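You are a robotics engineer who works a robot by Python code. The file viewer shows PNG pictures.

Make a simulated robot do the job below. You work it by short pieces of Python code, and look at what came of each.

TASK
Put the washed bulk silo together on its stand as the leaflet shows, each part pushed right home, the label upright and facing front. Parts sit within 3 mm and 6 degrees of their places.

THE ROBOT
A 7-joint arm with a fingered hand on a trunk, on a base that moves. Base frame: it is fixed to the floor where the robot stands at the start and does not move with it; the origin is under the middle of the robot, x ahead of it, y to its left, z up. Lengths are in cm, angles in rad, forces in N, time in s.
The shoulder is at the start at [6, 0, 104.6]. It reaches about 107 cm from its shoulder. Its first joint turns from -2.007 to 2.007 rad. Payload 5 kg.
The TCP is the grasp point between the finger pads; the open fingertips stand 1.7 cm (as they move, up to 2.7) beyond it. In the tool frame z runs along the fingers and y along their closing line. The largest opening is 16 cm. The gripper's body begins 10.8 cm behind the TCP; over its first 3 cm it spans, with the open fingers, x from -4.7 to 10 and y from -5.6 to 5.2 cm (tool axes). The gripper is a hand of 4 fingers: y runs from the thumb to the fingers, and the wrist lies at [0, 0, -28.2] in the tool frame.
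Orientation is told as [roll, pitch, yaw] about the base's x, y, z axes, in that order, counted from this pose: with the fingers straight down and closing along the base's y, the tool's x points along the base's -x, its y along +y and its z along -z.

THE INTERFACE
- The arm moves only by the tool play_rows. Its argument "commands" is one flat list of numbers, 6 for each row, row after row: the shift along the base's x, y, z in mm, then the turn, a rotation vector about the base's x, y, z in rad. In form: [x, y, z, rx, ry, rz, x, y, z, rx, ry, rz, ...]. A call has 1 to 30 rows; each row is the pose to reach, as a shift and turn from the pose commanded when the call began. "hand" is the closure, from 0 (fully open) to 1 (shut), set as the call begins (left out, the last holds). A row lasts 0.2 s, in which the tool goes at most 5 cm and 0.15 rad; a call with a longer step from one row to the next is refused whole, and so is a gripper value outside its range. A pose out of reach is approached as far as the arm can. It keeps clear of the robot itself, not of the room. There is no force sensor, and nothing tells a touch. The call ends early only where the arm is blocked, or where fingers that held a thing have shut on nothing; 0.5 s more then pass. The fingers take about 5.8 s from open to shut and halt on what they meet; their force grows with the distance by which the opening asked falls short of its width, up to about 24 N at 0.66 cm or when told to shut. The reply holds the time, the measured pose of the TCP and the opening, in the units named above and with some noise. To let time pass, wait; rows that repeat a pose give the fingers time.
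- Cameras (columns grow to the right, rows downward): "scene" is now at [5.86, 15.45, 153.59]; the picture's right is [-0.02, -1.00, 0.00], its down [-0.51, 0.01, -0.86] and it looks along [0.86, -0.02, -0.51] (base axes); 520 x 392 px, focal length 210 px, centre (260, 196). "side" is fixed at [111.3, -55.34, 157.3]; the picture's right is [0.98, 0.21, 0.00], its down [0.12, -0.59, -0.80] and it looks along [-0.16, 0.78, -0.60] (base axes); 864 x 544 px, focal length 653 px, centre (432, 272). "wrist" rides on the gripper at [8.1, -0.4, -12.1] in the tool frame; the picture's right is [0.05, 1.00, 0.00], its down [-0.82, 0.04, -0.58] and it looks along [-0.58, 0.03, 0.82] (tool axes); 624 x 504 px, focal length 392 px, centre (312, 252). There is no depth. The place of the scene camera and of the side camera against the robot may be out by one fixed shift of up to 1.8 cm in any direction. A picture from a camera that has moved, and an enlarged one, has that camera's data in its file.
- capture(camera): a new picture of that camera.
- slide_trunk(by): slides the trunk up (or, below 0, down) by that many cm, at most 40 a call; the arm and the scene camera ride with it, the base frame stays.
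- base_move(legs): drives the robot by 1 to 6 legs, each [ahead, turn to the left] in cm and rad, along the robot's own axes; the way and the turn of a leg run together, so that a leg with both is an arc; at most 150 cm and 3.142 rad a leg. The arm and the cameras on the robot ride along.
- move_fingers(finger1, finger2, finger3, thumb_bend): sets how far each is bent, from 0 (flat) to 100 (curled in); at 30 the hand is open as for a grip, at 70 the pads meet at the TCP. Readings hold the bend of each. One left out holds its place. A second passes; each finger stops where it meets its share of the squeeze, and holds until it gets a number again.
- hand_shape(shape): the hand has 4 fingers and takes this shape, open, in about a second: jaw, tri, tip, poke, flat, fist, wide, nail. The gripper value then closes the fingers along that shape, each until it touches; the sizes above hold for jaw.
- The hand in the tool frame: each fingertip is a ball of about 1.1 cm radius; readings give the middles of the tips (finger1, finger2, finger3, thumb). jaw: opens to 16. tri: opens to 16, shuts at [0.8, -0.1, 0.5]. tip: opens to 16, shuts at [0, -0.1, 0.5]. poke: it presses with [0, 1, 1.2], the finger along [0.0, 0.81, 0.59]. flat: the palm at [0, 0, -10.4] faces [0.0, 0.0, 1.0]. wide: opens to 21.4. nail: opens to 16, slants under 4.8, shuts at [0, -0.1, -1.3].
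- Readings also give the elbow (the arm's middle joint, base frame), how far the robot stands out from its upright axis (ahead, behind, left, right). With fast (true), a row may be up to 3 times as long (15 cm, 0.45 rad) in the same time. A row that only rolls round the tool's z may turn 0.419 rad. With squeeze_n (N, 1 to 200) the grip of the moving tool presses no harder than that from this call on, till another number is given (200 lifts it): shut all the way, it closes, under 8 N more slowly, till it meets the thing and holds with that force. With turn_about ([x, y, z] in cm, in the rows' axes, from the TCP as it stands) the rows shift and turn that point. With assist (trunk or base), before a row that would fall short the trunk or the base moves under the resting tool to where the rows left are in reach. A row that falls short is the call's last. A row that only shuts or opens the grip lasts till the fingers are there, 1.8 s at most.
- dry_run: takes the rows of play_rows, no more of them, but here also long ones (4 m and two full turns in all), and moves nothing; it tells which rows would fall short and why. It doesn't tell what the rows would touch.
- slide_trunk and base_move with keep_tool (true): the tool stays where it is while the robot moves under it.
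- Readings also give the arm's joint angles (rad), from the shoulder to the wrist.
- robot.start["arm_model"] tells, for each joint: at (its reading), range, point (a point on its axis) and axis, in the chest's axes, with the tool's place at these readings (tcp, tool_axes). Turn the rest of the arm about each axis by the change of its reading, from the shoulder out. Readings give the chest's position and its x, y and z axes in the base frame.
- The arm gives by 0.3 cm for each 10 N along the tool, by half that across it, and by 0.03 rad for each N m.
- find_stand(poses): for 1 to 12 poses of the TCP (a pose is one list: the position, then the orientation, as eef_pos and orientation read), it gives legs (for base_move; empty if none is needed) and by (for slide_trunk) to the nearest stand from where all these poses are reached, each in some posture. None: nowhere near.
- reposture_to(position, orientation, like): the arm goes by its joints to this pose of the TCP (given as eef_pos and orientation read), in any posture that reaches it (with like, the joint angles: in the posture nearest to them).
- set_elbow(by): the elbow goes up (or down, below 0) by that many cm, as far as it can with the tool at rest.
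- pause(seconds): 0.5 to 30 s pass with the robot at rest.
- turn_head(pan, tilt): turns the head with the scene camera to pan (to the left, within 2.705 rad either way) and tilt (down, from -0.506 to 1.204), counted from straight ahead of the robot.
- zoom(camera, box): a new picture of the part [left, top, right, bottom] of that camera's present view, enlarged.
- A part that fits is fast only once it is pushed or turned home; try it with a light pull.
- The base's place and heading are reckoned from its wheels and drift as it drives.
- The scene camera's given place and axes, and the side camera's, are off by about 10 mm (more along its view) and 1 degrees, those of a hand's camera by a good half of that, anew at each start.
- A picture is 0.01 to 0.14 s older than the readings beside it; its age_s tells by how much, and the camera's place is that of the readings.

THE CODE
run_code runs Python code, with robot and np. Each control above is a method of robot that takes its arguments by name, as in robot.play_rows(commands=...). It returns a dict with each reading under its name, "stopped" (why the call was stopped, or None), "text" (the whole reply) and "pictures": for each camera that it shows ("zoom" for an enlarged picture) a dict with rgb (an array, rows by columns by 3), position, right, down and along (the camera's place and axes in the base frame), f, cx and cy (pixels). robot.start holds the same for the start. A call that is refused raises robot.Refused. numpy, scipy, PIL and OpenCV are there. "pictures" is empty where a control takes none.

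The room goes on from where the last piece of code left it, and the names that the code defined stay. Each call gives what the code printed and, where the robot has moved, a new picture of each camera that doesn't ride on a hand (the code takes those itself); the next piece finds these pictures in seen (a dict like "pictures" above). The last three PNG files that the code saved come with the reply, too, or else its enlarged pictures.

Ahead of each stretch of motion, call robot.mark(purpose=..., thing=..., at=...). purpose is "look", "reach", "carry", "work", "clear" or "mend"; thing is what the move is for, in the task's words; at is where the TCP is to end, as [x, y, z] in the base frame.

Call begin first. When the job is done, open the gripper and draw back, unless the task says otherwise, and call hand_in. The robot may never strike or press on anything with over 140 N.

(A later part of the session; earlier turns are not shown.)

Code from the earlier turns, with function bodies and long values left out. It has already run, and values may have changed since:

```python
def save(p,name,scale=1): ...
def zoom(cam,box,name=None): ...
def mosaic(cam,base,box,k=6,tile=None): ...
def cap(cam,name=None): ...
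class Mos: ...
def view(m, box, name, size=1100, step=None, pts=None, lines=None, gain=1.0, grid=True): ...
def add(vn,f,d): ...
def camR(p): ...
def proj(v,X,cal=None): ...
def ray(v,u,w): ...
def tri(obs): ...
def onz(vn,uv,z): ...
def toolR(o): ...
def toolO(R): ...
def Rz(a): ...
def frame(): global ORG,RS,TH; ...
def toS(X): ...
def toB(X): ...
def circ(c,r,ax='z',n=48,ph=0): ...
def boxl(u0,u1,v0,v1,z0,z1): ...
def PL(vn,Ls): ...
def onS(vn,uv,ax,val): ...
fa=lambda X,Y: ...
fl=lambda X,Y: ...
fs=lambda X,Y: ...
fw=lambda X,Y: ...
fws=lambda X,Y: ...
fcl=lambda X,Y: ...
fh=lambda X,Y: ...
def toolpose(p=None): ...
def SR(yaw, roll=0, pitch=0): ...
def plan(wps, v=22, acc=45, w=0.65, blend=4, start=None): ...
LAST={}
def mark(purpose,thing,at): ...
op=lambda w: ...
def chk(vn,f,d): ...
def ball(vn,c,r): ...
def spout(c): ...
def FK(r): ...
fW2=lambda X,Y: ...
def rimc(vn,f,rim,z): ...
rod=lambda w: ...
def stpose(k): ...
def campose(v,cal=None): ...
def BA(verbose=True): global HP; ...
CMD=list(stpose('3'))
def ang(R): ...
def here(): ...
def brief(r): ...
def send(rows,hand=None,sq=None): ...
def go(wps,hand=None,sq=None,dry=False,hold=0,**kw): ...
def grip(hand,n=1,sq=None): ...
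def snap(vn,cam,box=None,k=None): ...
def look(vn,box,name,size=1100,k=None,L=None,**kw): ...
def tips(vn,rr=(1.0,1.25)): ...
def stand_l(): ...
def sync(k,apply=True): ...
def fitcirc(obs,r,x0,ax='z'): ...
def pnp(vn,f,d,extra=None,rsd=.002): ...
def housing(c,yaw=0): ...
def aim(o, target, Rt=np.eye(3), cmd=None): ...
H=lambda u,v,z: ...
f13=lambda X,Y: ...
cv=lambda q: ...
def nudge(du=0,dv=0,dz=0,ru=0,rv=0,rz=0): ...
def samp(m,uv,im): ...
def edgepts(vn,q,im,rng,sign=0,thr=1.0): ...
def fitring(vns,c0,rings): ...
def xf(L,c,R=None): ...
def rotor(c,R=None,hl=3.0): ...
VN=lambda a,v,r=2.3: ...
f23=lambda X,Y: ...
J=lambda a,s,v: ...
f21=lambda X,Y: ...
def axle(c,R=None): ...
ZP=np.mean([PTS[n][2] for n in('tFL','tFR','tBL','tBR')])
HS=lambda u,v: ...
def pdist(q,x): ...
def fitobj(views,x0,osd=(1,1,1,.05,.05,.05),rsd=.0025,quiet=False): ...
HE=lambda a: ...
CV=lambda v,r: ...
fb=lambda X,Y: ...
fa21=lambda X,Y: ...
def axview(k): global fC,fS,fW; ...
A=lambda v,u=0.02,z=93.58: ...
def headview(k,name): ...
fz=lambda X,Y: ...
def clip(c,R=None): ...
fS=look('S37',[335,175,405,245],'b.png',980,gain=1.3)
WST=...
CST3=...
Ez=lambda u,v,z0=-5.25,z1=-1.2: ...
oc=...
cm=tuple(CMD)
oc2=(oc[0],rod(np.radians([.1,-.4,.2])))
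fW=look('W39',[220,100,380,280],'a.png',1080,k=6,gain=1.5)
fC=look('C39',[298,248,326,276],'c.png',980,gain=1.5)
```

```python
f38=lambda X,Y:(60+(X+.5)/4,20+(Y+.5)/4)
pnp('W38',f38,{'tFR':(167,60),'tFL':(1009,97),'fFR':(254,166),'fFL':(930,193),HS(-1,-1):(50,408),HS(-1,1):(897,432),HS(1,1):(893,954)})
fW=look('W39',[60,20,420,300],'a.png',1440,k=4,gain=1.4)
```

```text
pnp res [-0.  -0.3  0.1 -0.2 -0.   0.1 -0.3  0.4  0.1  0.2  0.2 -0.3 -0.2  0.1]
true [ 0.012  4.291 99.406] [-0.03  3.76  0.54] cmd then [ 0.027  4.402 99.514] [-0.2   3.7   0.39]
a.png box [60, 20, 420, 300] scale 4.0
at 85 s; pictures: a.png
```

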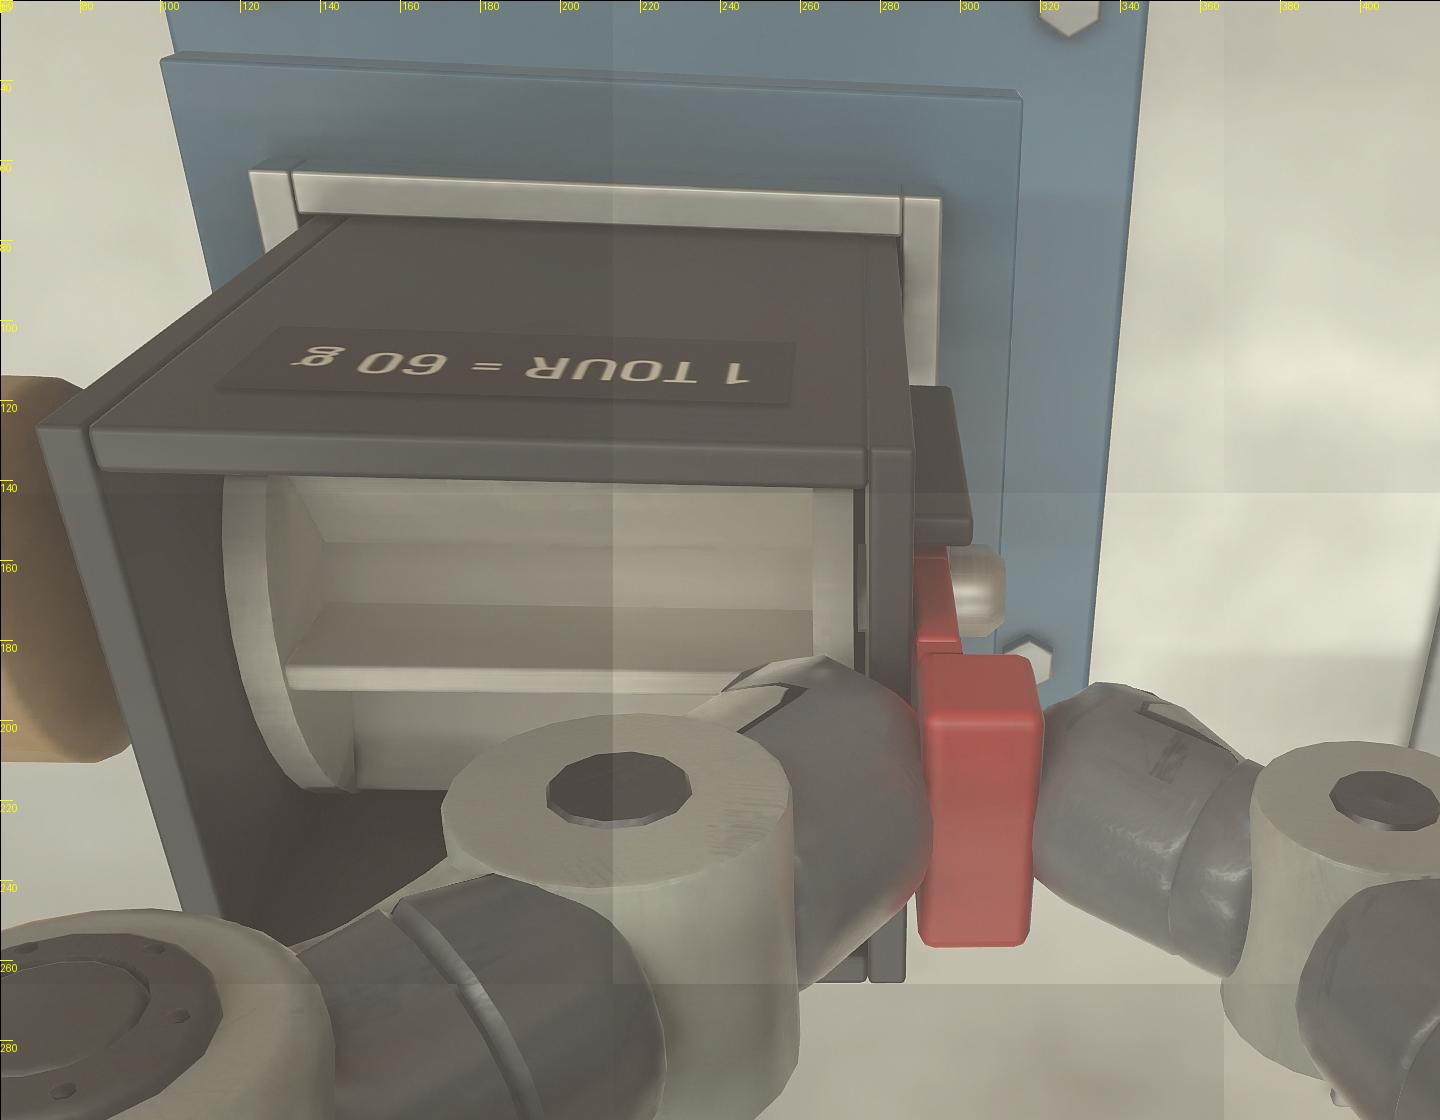

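```python
import inspect
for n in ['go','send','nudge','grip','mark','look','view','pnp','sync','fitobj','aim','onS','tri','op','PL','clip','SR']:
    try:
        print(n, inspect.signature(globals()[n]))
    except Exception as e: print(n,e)
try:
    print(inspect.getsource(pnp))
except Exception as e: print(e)
print(toS(CMD[0]))
print(LAST['r']['text'])
print(CST3)
```

```text
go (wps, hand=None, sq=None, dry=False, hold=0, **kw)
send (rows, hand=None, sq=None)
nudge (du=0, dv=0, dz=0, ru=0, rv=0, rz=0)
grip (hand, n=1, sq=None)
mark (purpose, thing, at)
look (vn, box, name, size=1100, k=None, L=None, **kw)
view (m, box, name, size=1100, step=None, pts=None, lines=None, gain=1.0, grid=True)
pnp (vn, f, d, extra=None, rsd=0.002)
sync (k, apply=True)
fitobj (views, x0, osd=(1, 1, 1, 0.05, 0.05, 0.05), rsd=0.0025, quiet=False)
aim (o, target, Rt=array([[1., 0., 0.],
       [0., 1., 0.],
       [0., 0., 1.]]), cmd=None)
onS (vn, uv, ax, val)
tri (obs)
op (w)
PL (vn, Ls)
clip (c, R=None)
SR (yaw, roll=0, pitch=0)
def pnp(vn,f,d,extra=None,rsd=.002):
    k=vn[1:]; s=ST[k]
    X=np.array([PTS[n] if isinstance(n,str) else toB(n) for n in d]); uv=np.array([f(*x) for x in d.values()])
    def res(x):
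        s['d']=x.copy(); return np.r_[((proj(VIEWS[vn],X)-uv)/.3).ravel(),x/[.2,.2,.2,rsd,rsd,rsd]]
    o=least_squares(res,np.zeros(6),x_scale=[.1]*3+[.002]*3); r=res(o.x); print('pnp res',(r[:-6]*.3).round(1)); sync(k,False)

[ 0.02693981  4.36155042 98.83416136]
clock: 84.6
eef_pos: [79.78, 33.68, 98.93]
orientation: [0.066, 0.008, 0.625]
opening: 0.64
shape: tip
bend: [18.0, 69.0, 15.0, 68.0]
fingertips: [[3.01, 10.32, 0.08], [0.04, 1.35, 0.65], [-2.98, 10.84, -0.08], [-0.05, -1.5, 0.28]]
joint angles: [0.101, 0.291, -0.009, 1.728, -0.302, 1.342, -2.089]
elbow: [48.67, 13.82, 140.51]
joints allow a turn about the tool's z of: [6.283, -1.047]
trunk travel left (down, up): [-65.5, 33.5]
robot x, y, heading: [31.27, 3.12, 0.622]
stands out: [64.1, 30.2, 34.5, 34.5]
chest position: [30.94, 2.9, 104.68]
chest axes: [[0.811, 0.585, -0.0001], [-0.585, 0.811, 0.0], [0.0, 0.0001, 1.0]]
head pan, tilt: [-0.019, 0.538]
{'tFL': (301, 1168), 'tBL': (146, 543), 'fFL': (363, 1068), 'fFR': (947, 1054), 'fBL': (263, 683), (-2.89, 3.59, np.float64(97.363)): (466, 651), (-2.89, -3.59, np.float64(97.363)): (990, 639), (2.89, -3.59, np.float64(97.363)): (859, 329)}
at 85 s; pictures: none, as the robot has not moved
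```

```python
pnp('W39',fW,{'tFR':(160,61),'tFL':(1023,99),'fFR':(248,171),'fFL':(942,199),HS(-1,-1):(36,426),HS(-1,1):(915,450),HS(1,1):(906,982)})
fW=look('W39',[60,20,420,300],'a.png',1440)
fS=look('S39',[350,180,420,260],'b.png',1100)
fC=look('C39',[295,240,335,288],'c.png',1200)
```

```text
pnp res [-0.1 -0.2  0.1 -0.   0.2 -0.  -0.2  0.2  0.1  0.2 -0.  -0.3 -0.1  0.2]
true [ 0.046  4.156 98.831] [-0.02  3.79  0.44] cmd then [ 0.027  4.362 98.834] [-0.2   3.7   0.39]
a.png box [60, 20, 420, 300] scale 4.0
b.png box [350, 180, 420, 260] scale 13.75
c.png box [295, 240, 335, 288] scale 25.0
at 85 s; pictures: a.png, b.png, c.png
```

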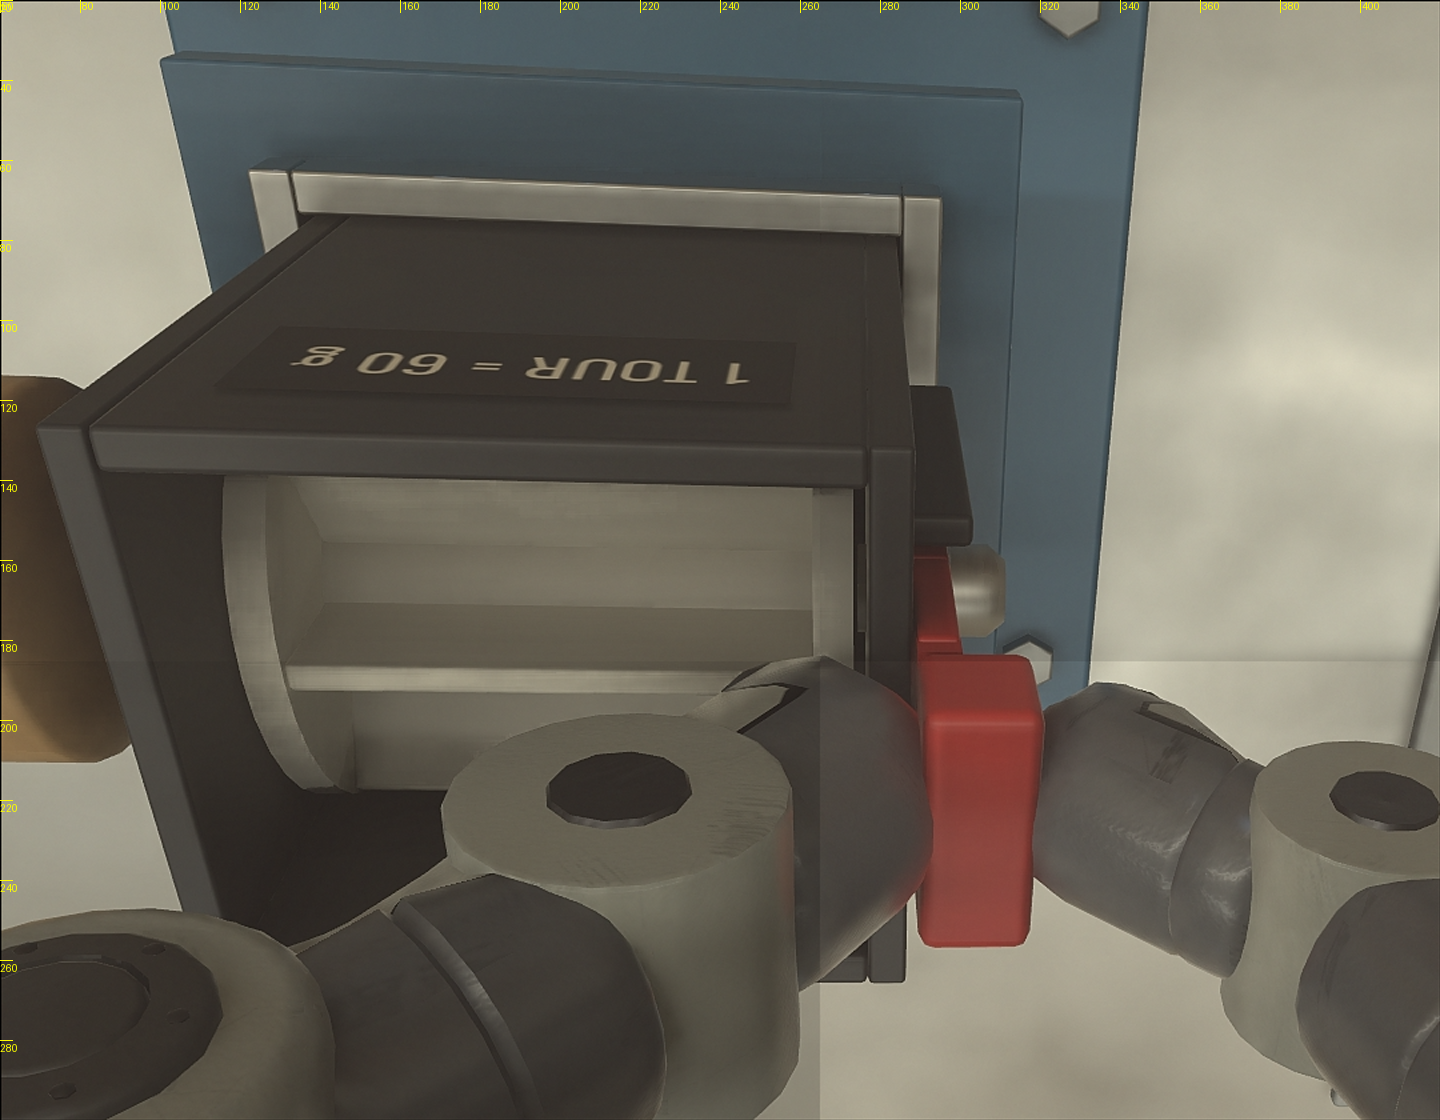

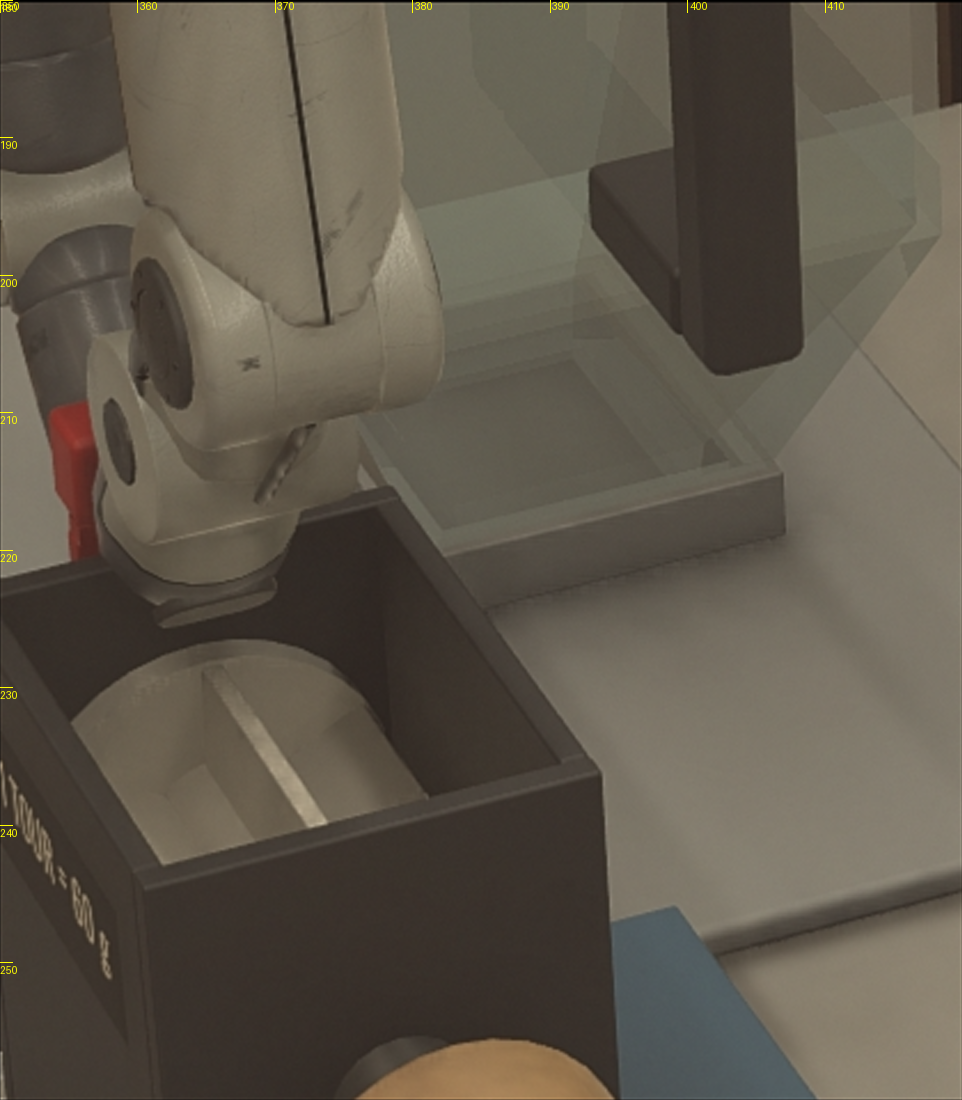

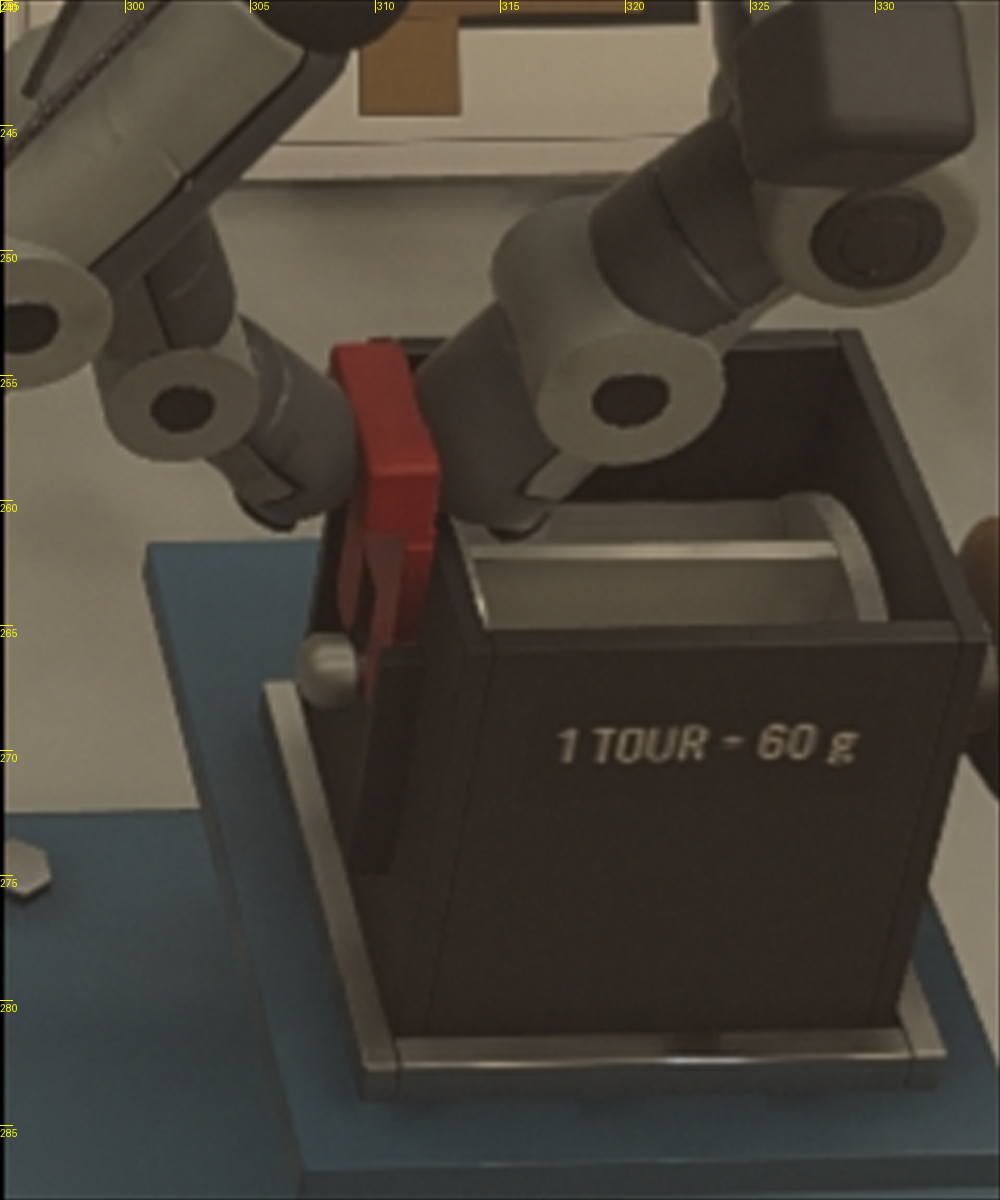

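```python
fW2=look('W39',[270,140,330,210],'a.png',1200,gain=1.6)
fC2=look('C39',[303,252,318,274],'c.png',1200,gain=2.0)
```

```text
a.png box [270, 140, 330, 210] scale 17.142857142857142
c.png box [303, 252, 318, 274] scale 54.54545454545455
at 85 s; pictures: a.png, c.png
```

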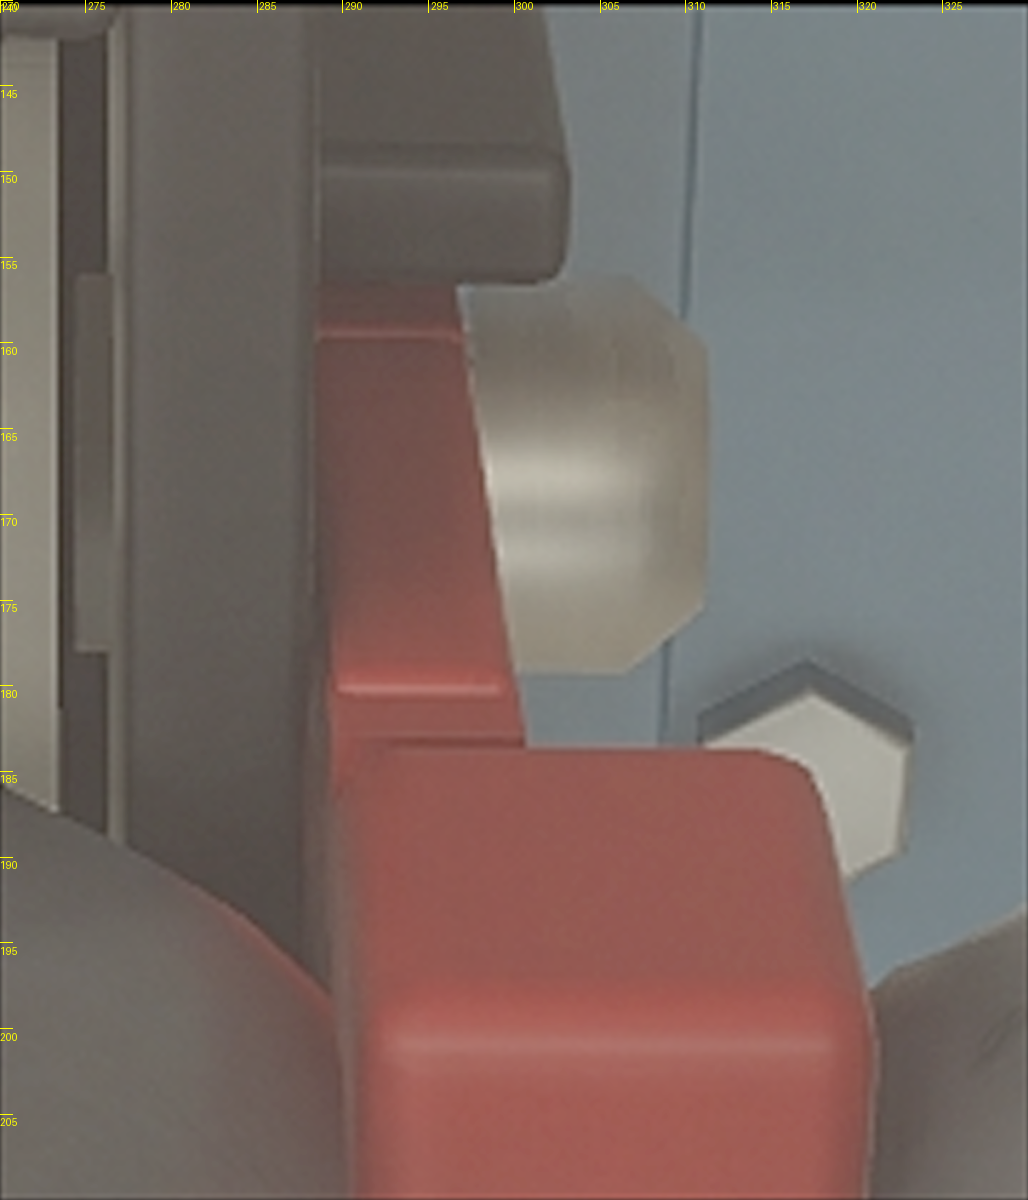

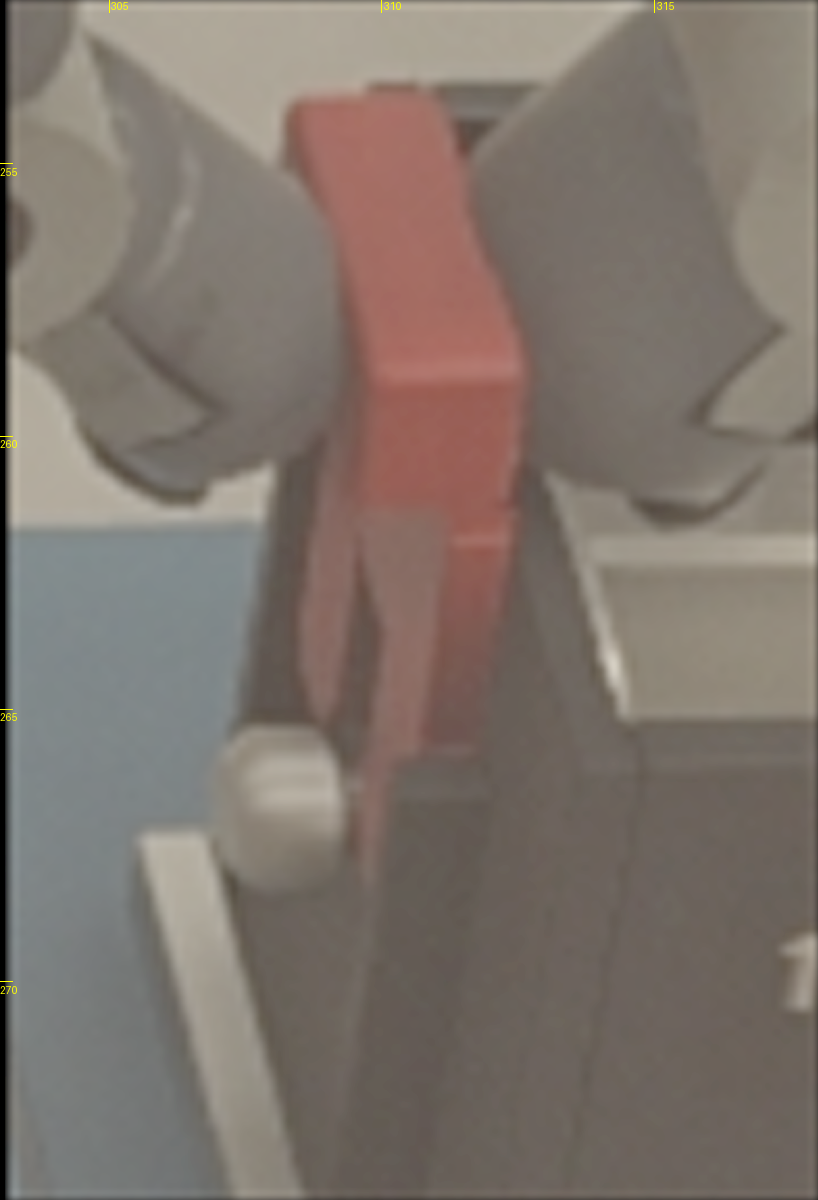

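```python
mark('carry','clip',toS(CMD[0])+[0,.11,0])
r=send([nudge(dv=.055,ru=-.55),nudge(dv=.11,ru=-1.1)])
print(r['fingertips'] if r else LAST['r']['fingertips'])
fW=look('W40',[60,20,420,300],'a.png',1440)
fW2=view(snap('W40','wrist',[270,140,330,210],None),[270,140,330,210],'b.png',1200,gain=1.6)
fC2=look('C40',[303,252,318,274],'c.png',1200,gain=2.0)
```

```text
2 rows {'stopped': None, 'clock': 85.3, 'opening': 0.64, 'bend': [18.0, 69.0, 15.0, 68.0], 'fingertips': [[3.01, 10.32, 0.08], [0.04, 1.35, 0.65], [-2.98, 10.84, -0.08], [-0.05, -1.5, 0.28]], 'joint angles': [0.091, 0.288, -0.009, 1.733, -0.319, 1.339, -2.07], 'chest position': [30.94, 2.89, 104.68]}
CMD [ 0.027  4.472 98.834] [-0.21  2.6   0.39]  read [-0.098  4.249 98.82 ] [-0.04  2.87  0.4 ]
[[3.01, 10.32, 0.08], [0.04, 1.35, 0.65], [-2.98, 10.84, -0.08], [-0.05, -1.5, 0.28]]
a.png box [60, 20, 420, 300] scale 4.0
b.png box [270, 140, 330, 210] scale 17.142857142857142
c.png box [303, 252, 318, 274] scale 54.54545454545455
at 85 s; pictures: scene, side, a.png, b.png, c.png
```

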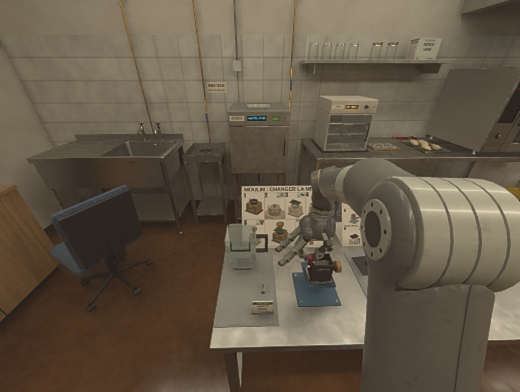

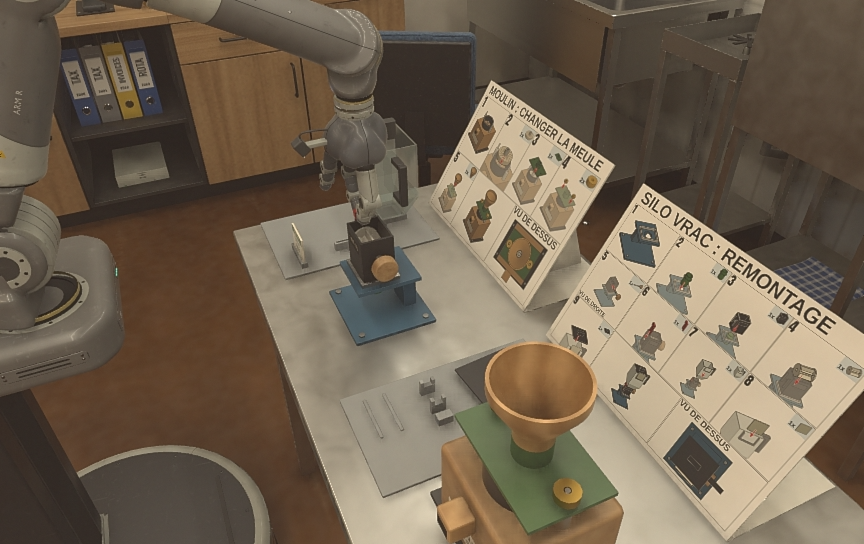

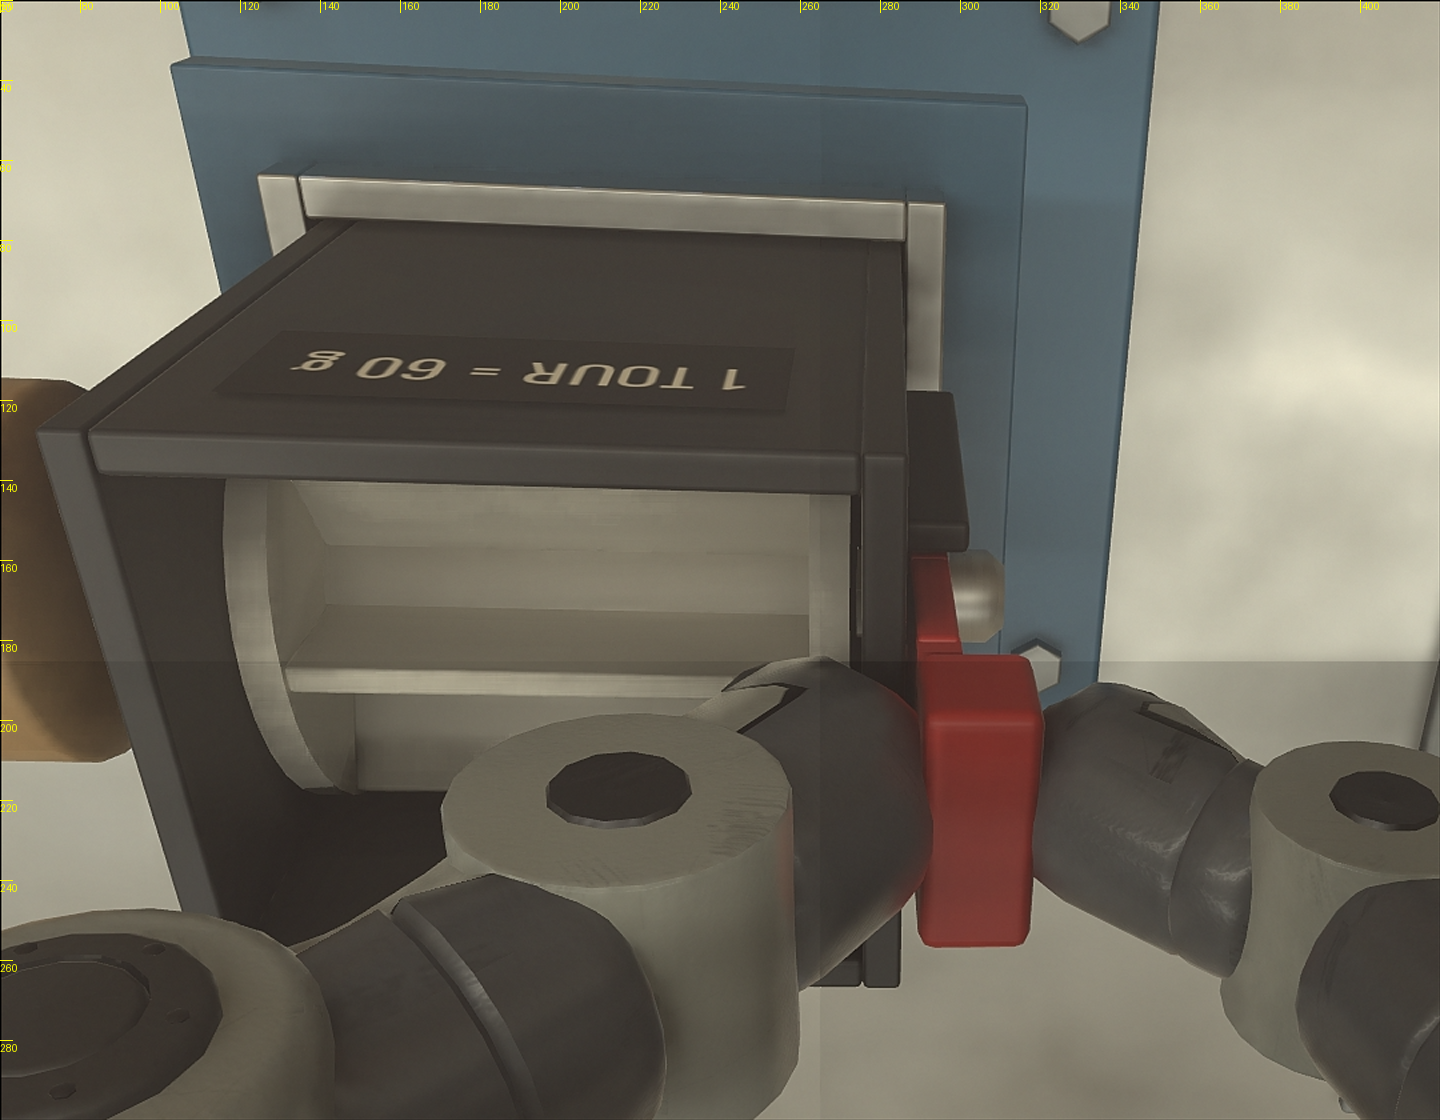

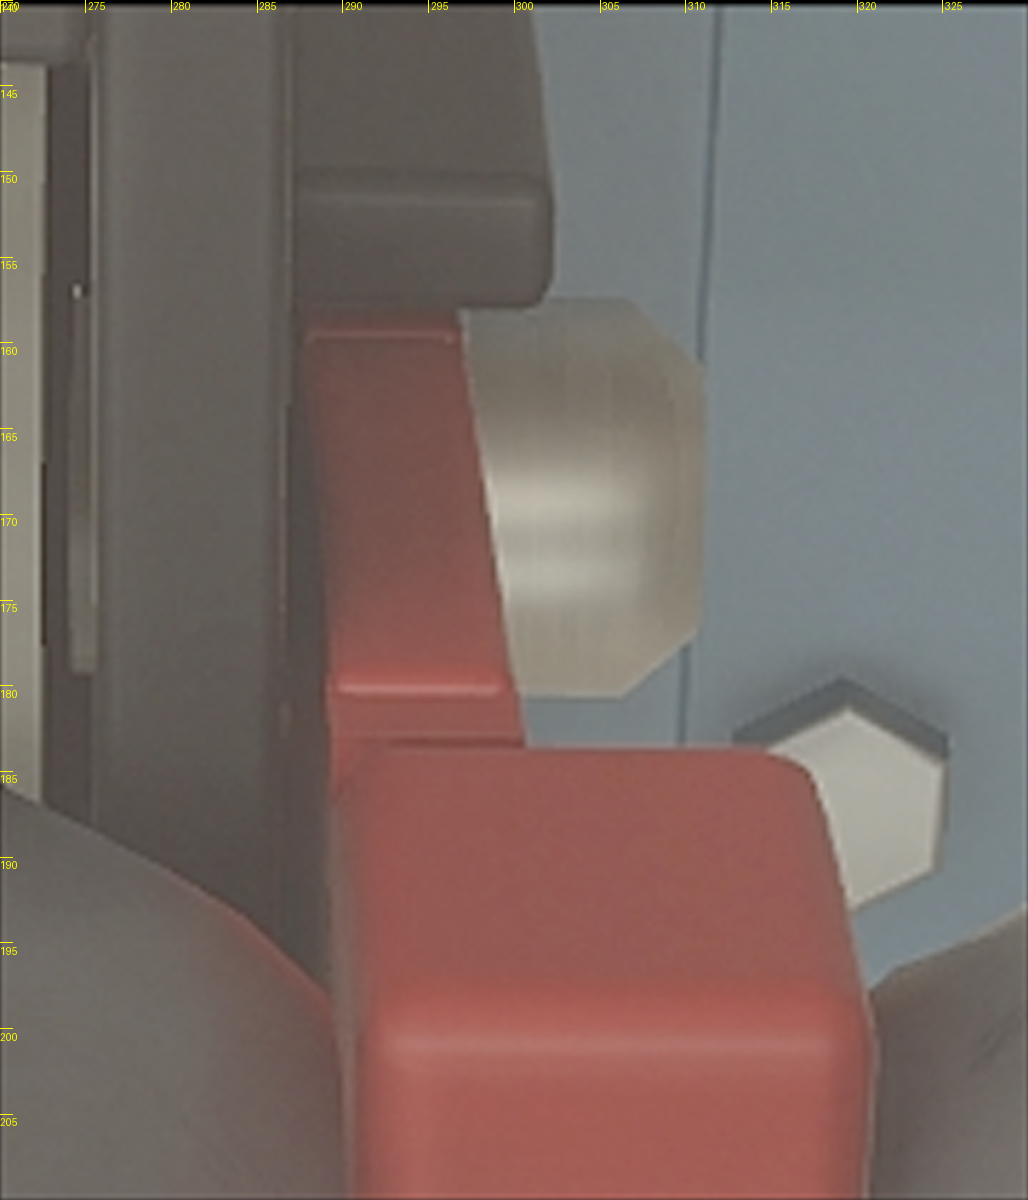

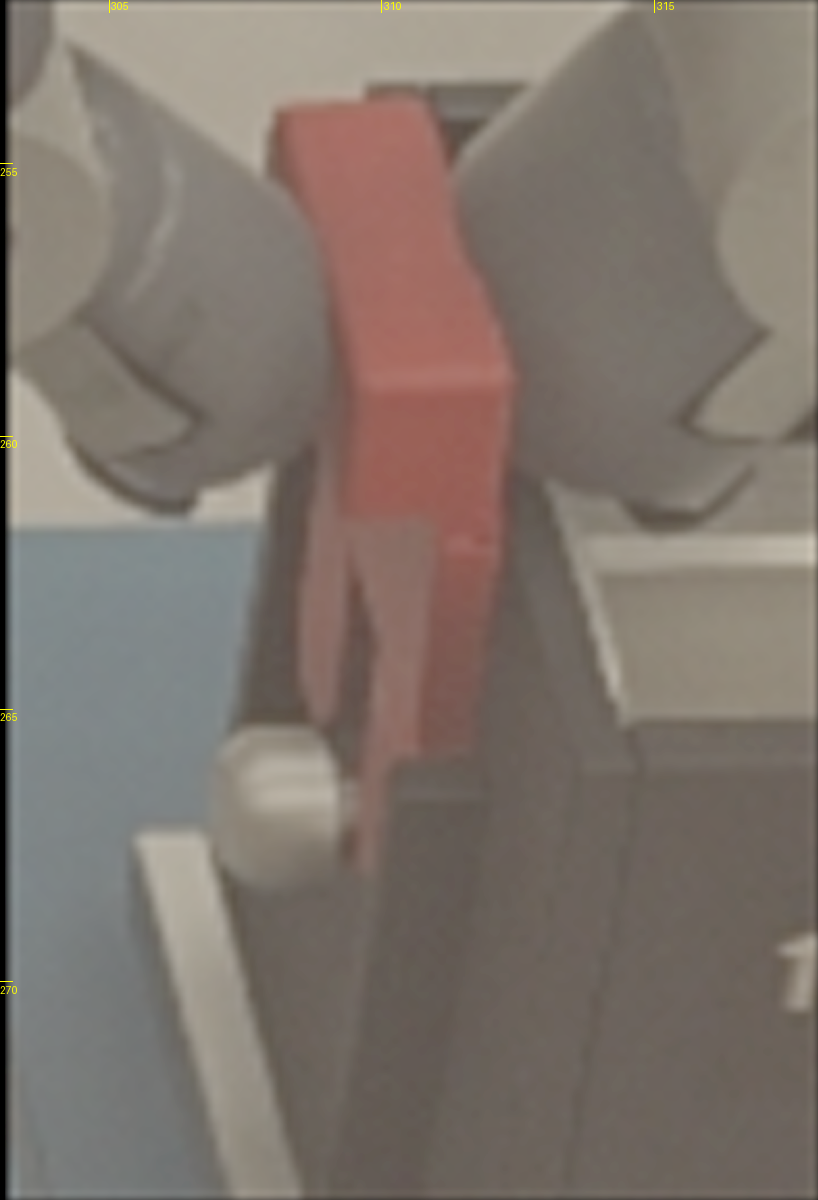

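```python
mark('carry','clip',toS(CMD[0]))
r=grip(op(1.9),1)
fW=look('W41',[60,20,420,300],'a.png',1440)
fW2=view(snap('W41','wrist',[260,100,350,230],None),[260,100,350,230],'b.png',1200,gain=1.6)
fC2=look('C41',[303,252,318,278],'c.png',1200,gain=2.0)
```

```text
1 rows {'stopped': None, 'clock': 86.8, 'opening': 1.96, 'bend': [8.0, 65.0, 3.0, 65.0], 'fingertips': [[3.02, 11.57, -0.68], [0.03, 1.98, 0.64], [-3.06, 12.29, -1.4], [0.02, -2.34, 0.42]], 'joint angles': [0.091, 0.288, -0.009, 1.733, -0.318, 1.339, -2.072], 'chest position': [30.94, 2.89, 104.68]}
CMD [ 0.027  4.472 98.834] [-0.21  2.6   0.39]  read [-0.109  4.268 98.79 ] [-0.16  2.98  0.39]
a.png box [60, 20, 420, 300] scale 4.0
b.png box [260, 100, 350, 230] scale 9.23076923076923
c.png box [303, 252, 318, 278] scale 46.15384615384615
at 87 s; pictures: scene, side, a.png, b.png, c.png
```

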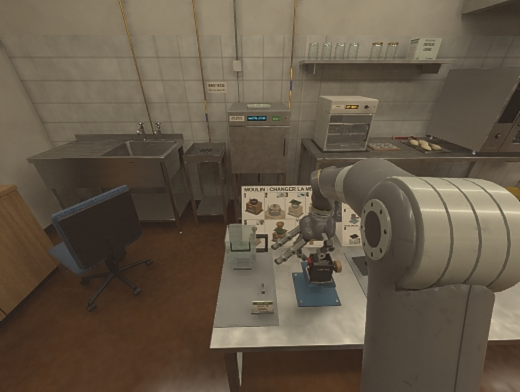

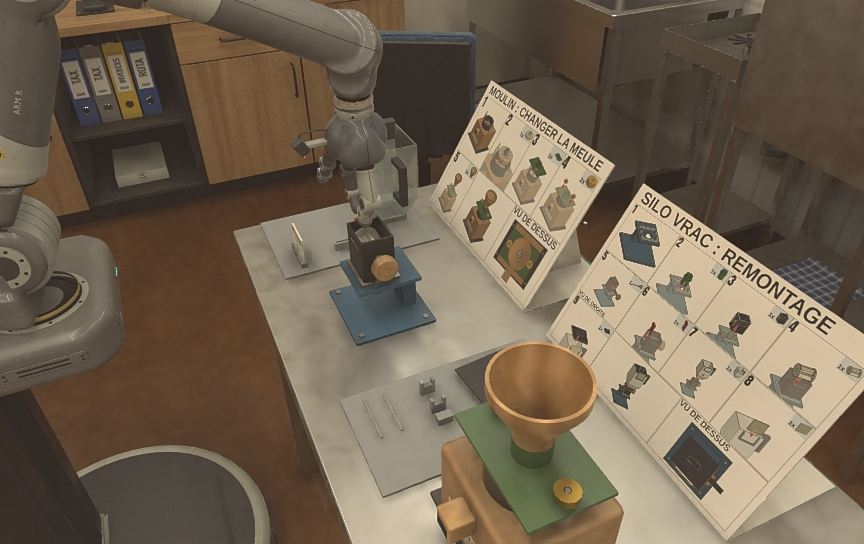

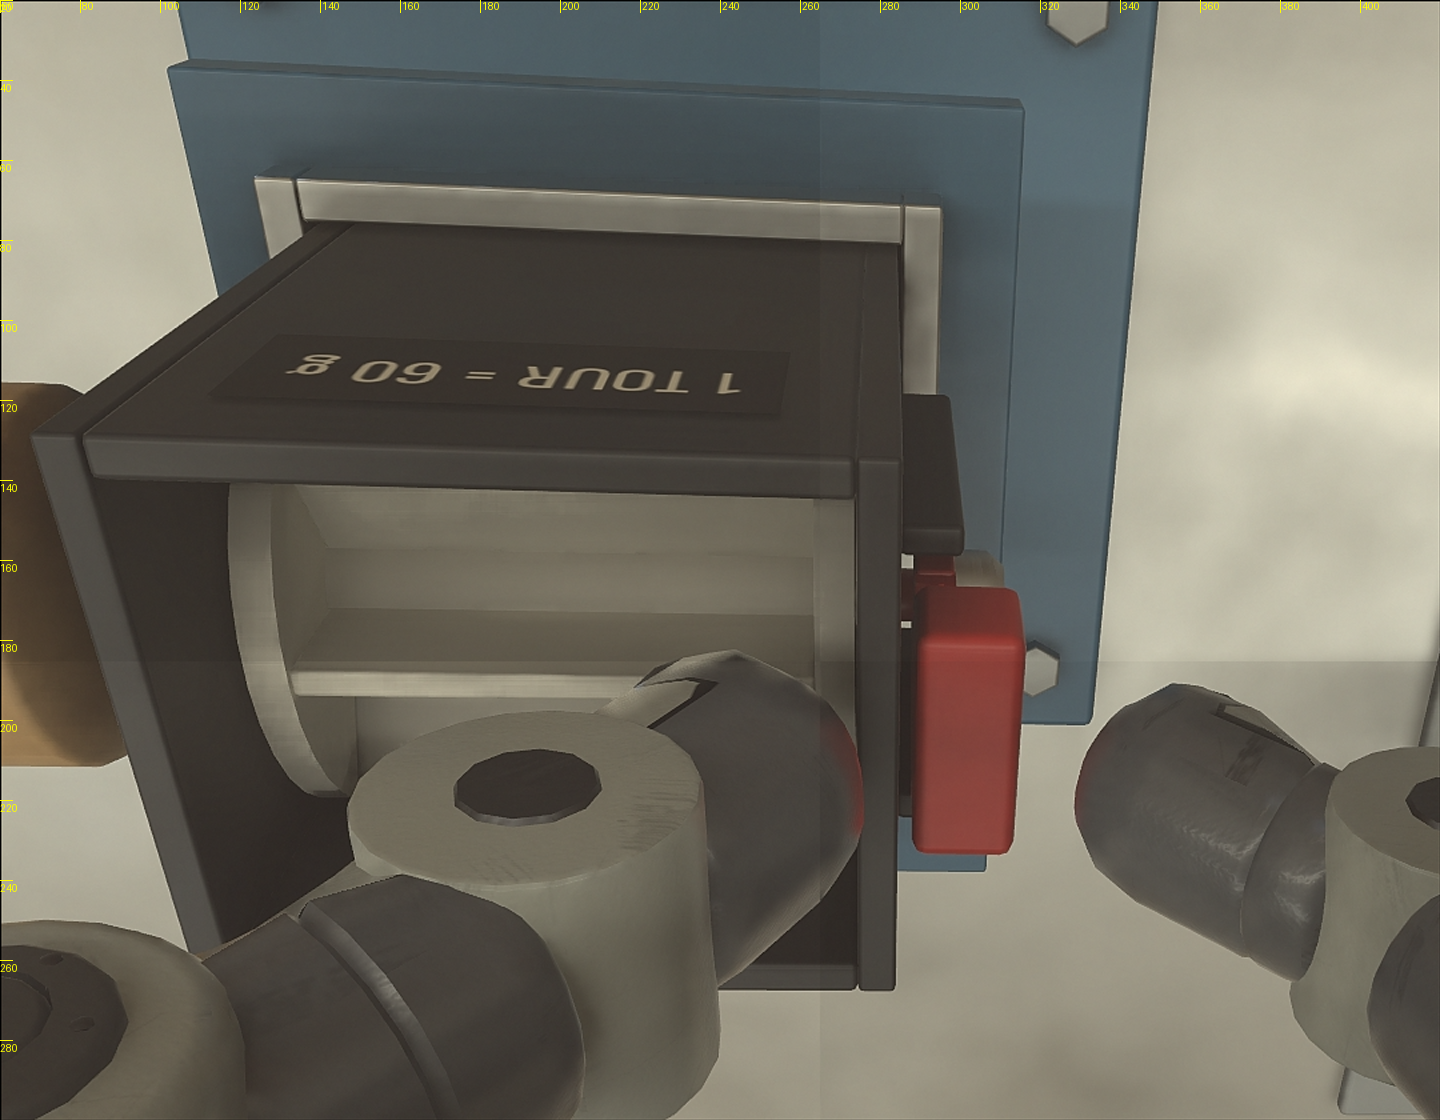

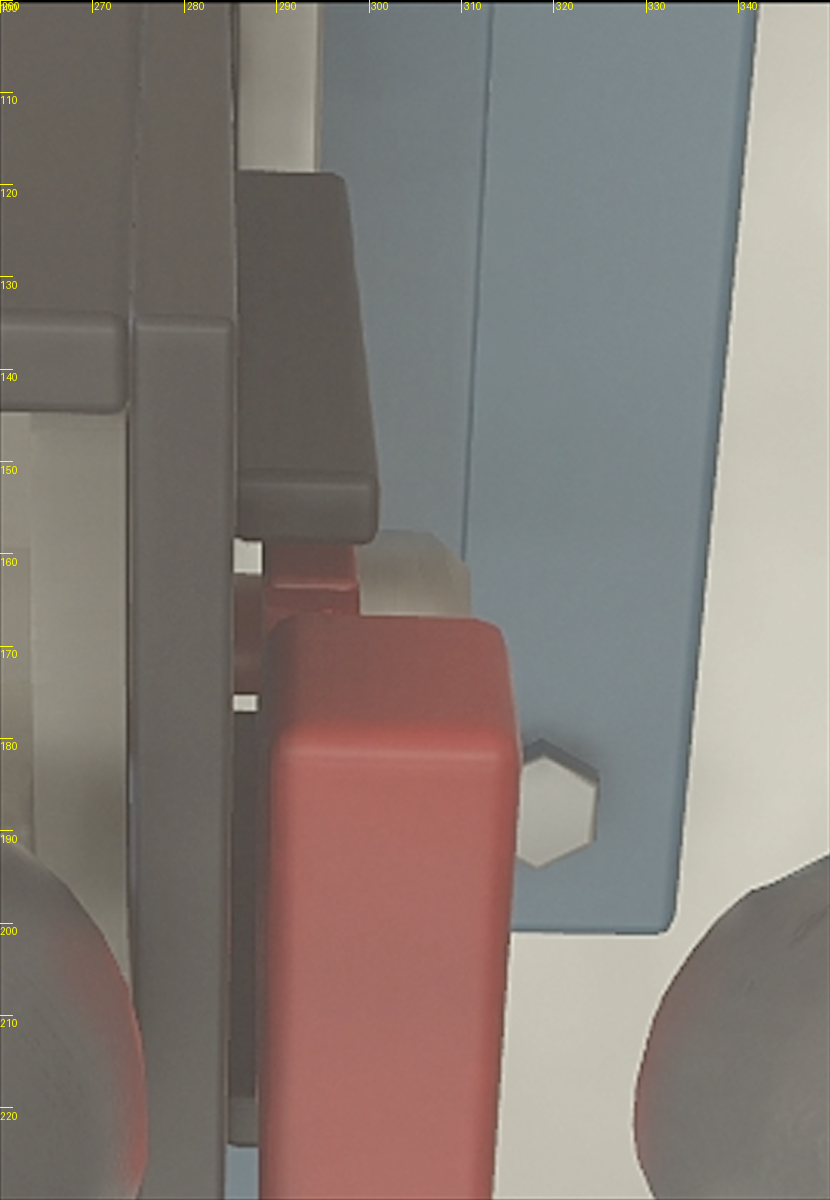

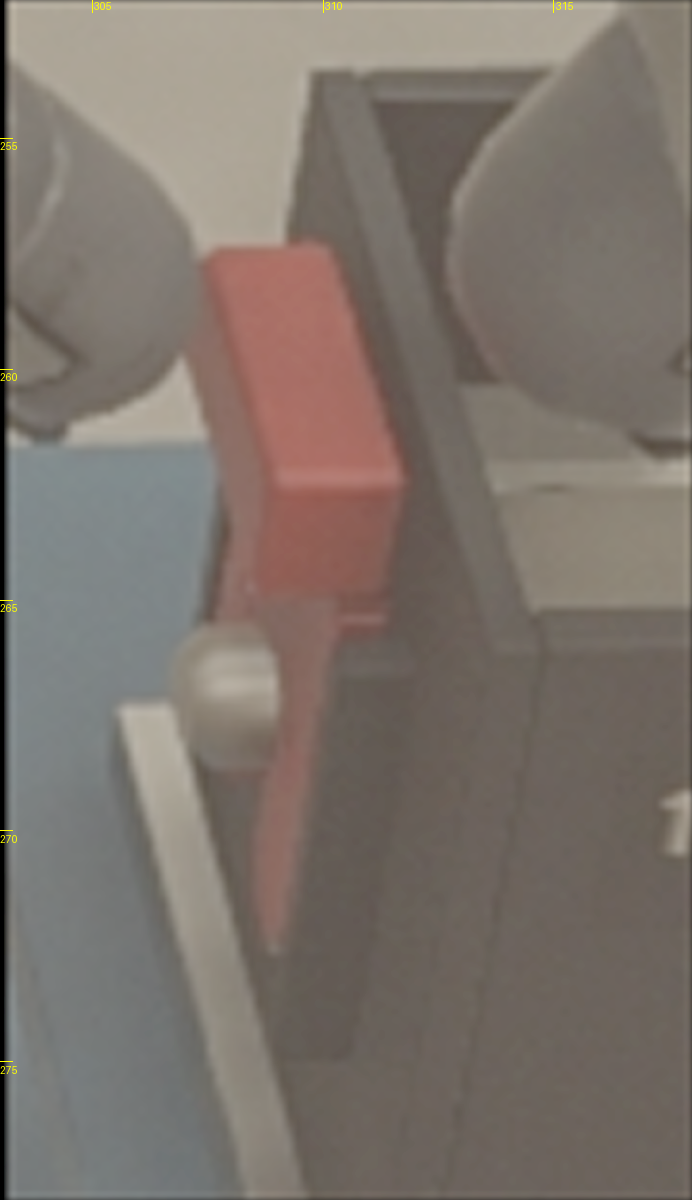

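```python
st={'tFR':(167,68),'tFL':(1024,107),'fFR':(254,178),'fFL':(942,208),HS(-1,-1):(30,435),HS(-1,1):(901,461),HS(1,1):(895,990)}
pnp('W41',fW,st)
fC=look('C41',[295,240,335,288],'c.png',1200,gain=1.5)
fS=look('S41',[345,205,375,235],'b.png',900,gain=1.5)
o=fitobj([('W41',fW,st,{(-1.2,-.2,0):(918,643),(-1.2,.8,0):(1026,645),(1.2,-.2,0):(912,854),(1.2,.8,0):(1014,856)}),
 ('C41',fC,CST3,{(-1.2,-.2,0):(200+405*25/46.154,300+478*25/46.154),(-1.2,.8,0):(200+272*25/46.154,300+482*25/46.154),(1.2,-.2,0):(200+328*25/46.154,300+241*25/46.154),(1.2,.8,0):(200+203*25/46.154,300+245*25/46.154)})],[0,3.95,97.2],osd=(1,1,1,.03,.02,.02))
```

```text
pnp res [-0.1  0.   0.1  0.1 -0.1 -0.  -0.2  0.   0.2  0.   0.  -0.2 -0.   0.1]
true [-0.056  4.293 98.813] [-0.06  2.91  0.37] cmd then [ 0.027  4.472 98.834] [-0.21  2.6   0.39]
c.png box [295, 240, 335, 288] scale 25.0
b.png box [345, 205, 375, 235] scale 30.0
W41 [-0.1, -0.0, 0.1, 0.1, -0.1, -0.1, -0.2, 0.0, 0.2, 0.0, 0.1, -0.1, -0.0, 0.2, 0.2, -0.2, -0.2, -0.1, 0.6, 0.2, -0.6, 0.0]
C41 [0.1, 0.1, 0.0, -0.1, 0.1, -0.1, -0.1, 0.0, -0.0, -0.0, -0.1, 0.1, -0.0, 0.1, -0.0, -0.0, -0.0, -0.0, -0.0, -0.0, 0.0, 0.0, -0.0, -0.0]
object [ 0.07   3.974 97.211] rot U,V,z deg [ 0.28  1.32 -0.  ] sd [0.033 0.011 0.055] [1.14 0.6  0.36]
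true [-0.057  4.293 98.811] [-0.06  2.91  0.36] cmd then [ 0.027  4.472 98.834] [-0.21  2.6   0.39]
at 87 s; pictures: c.png, b.png
```

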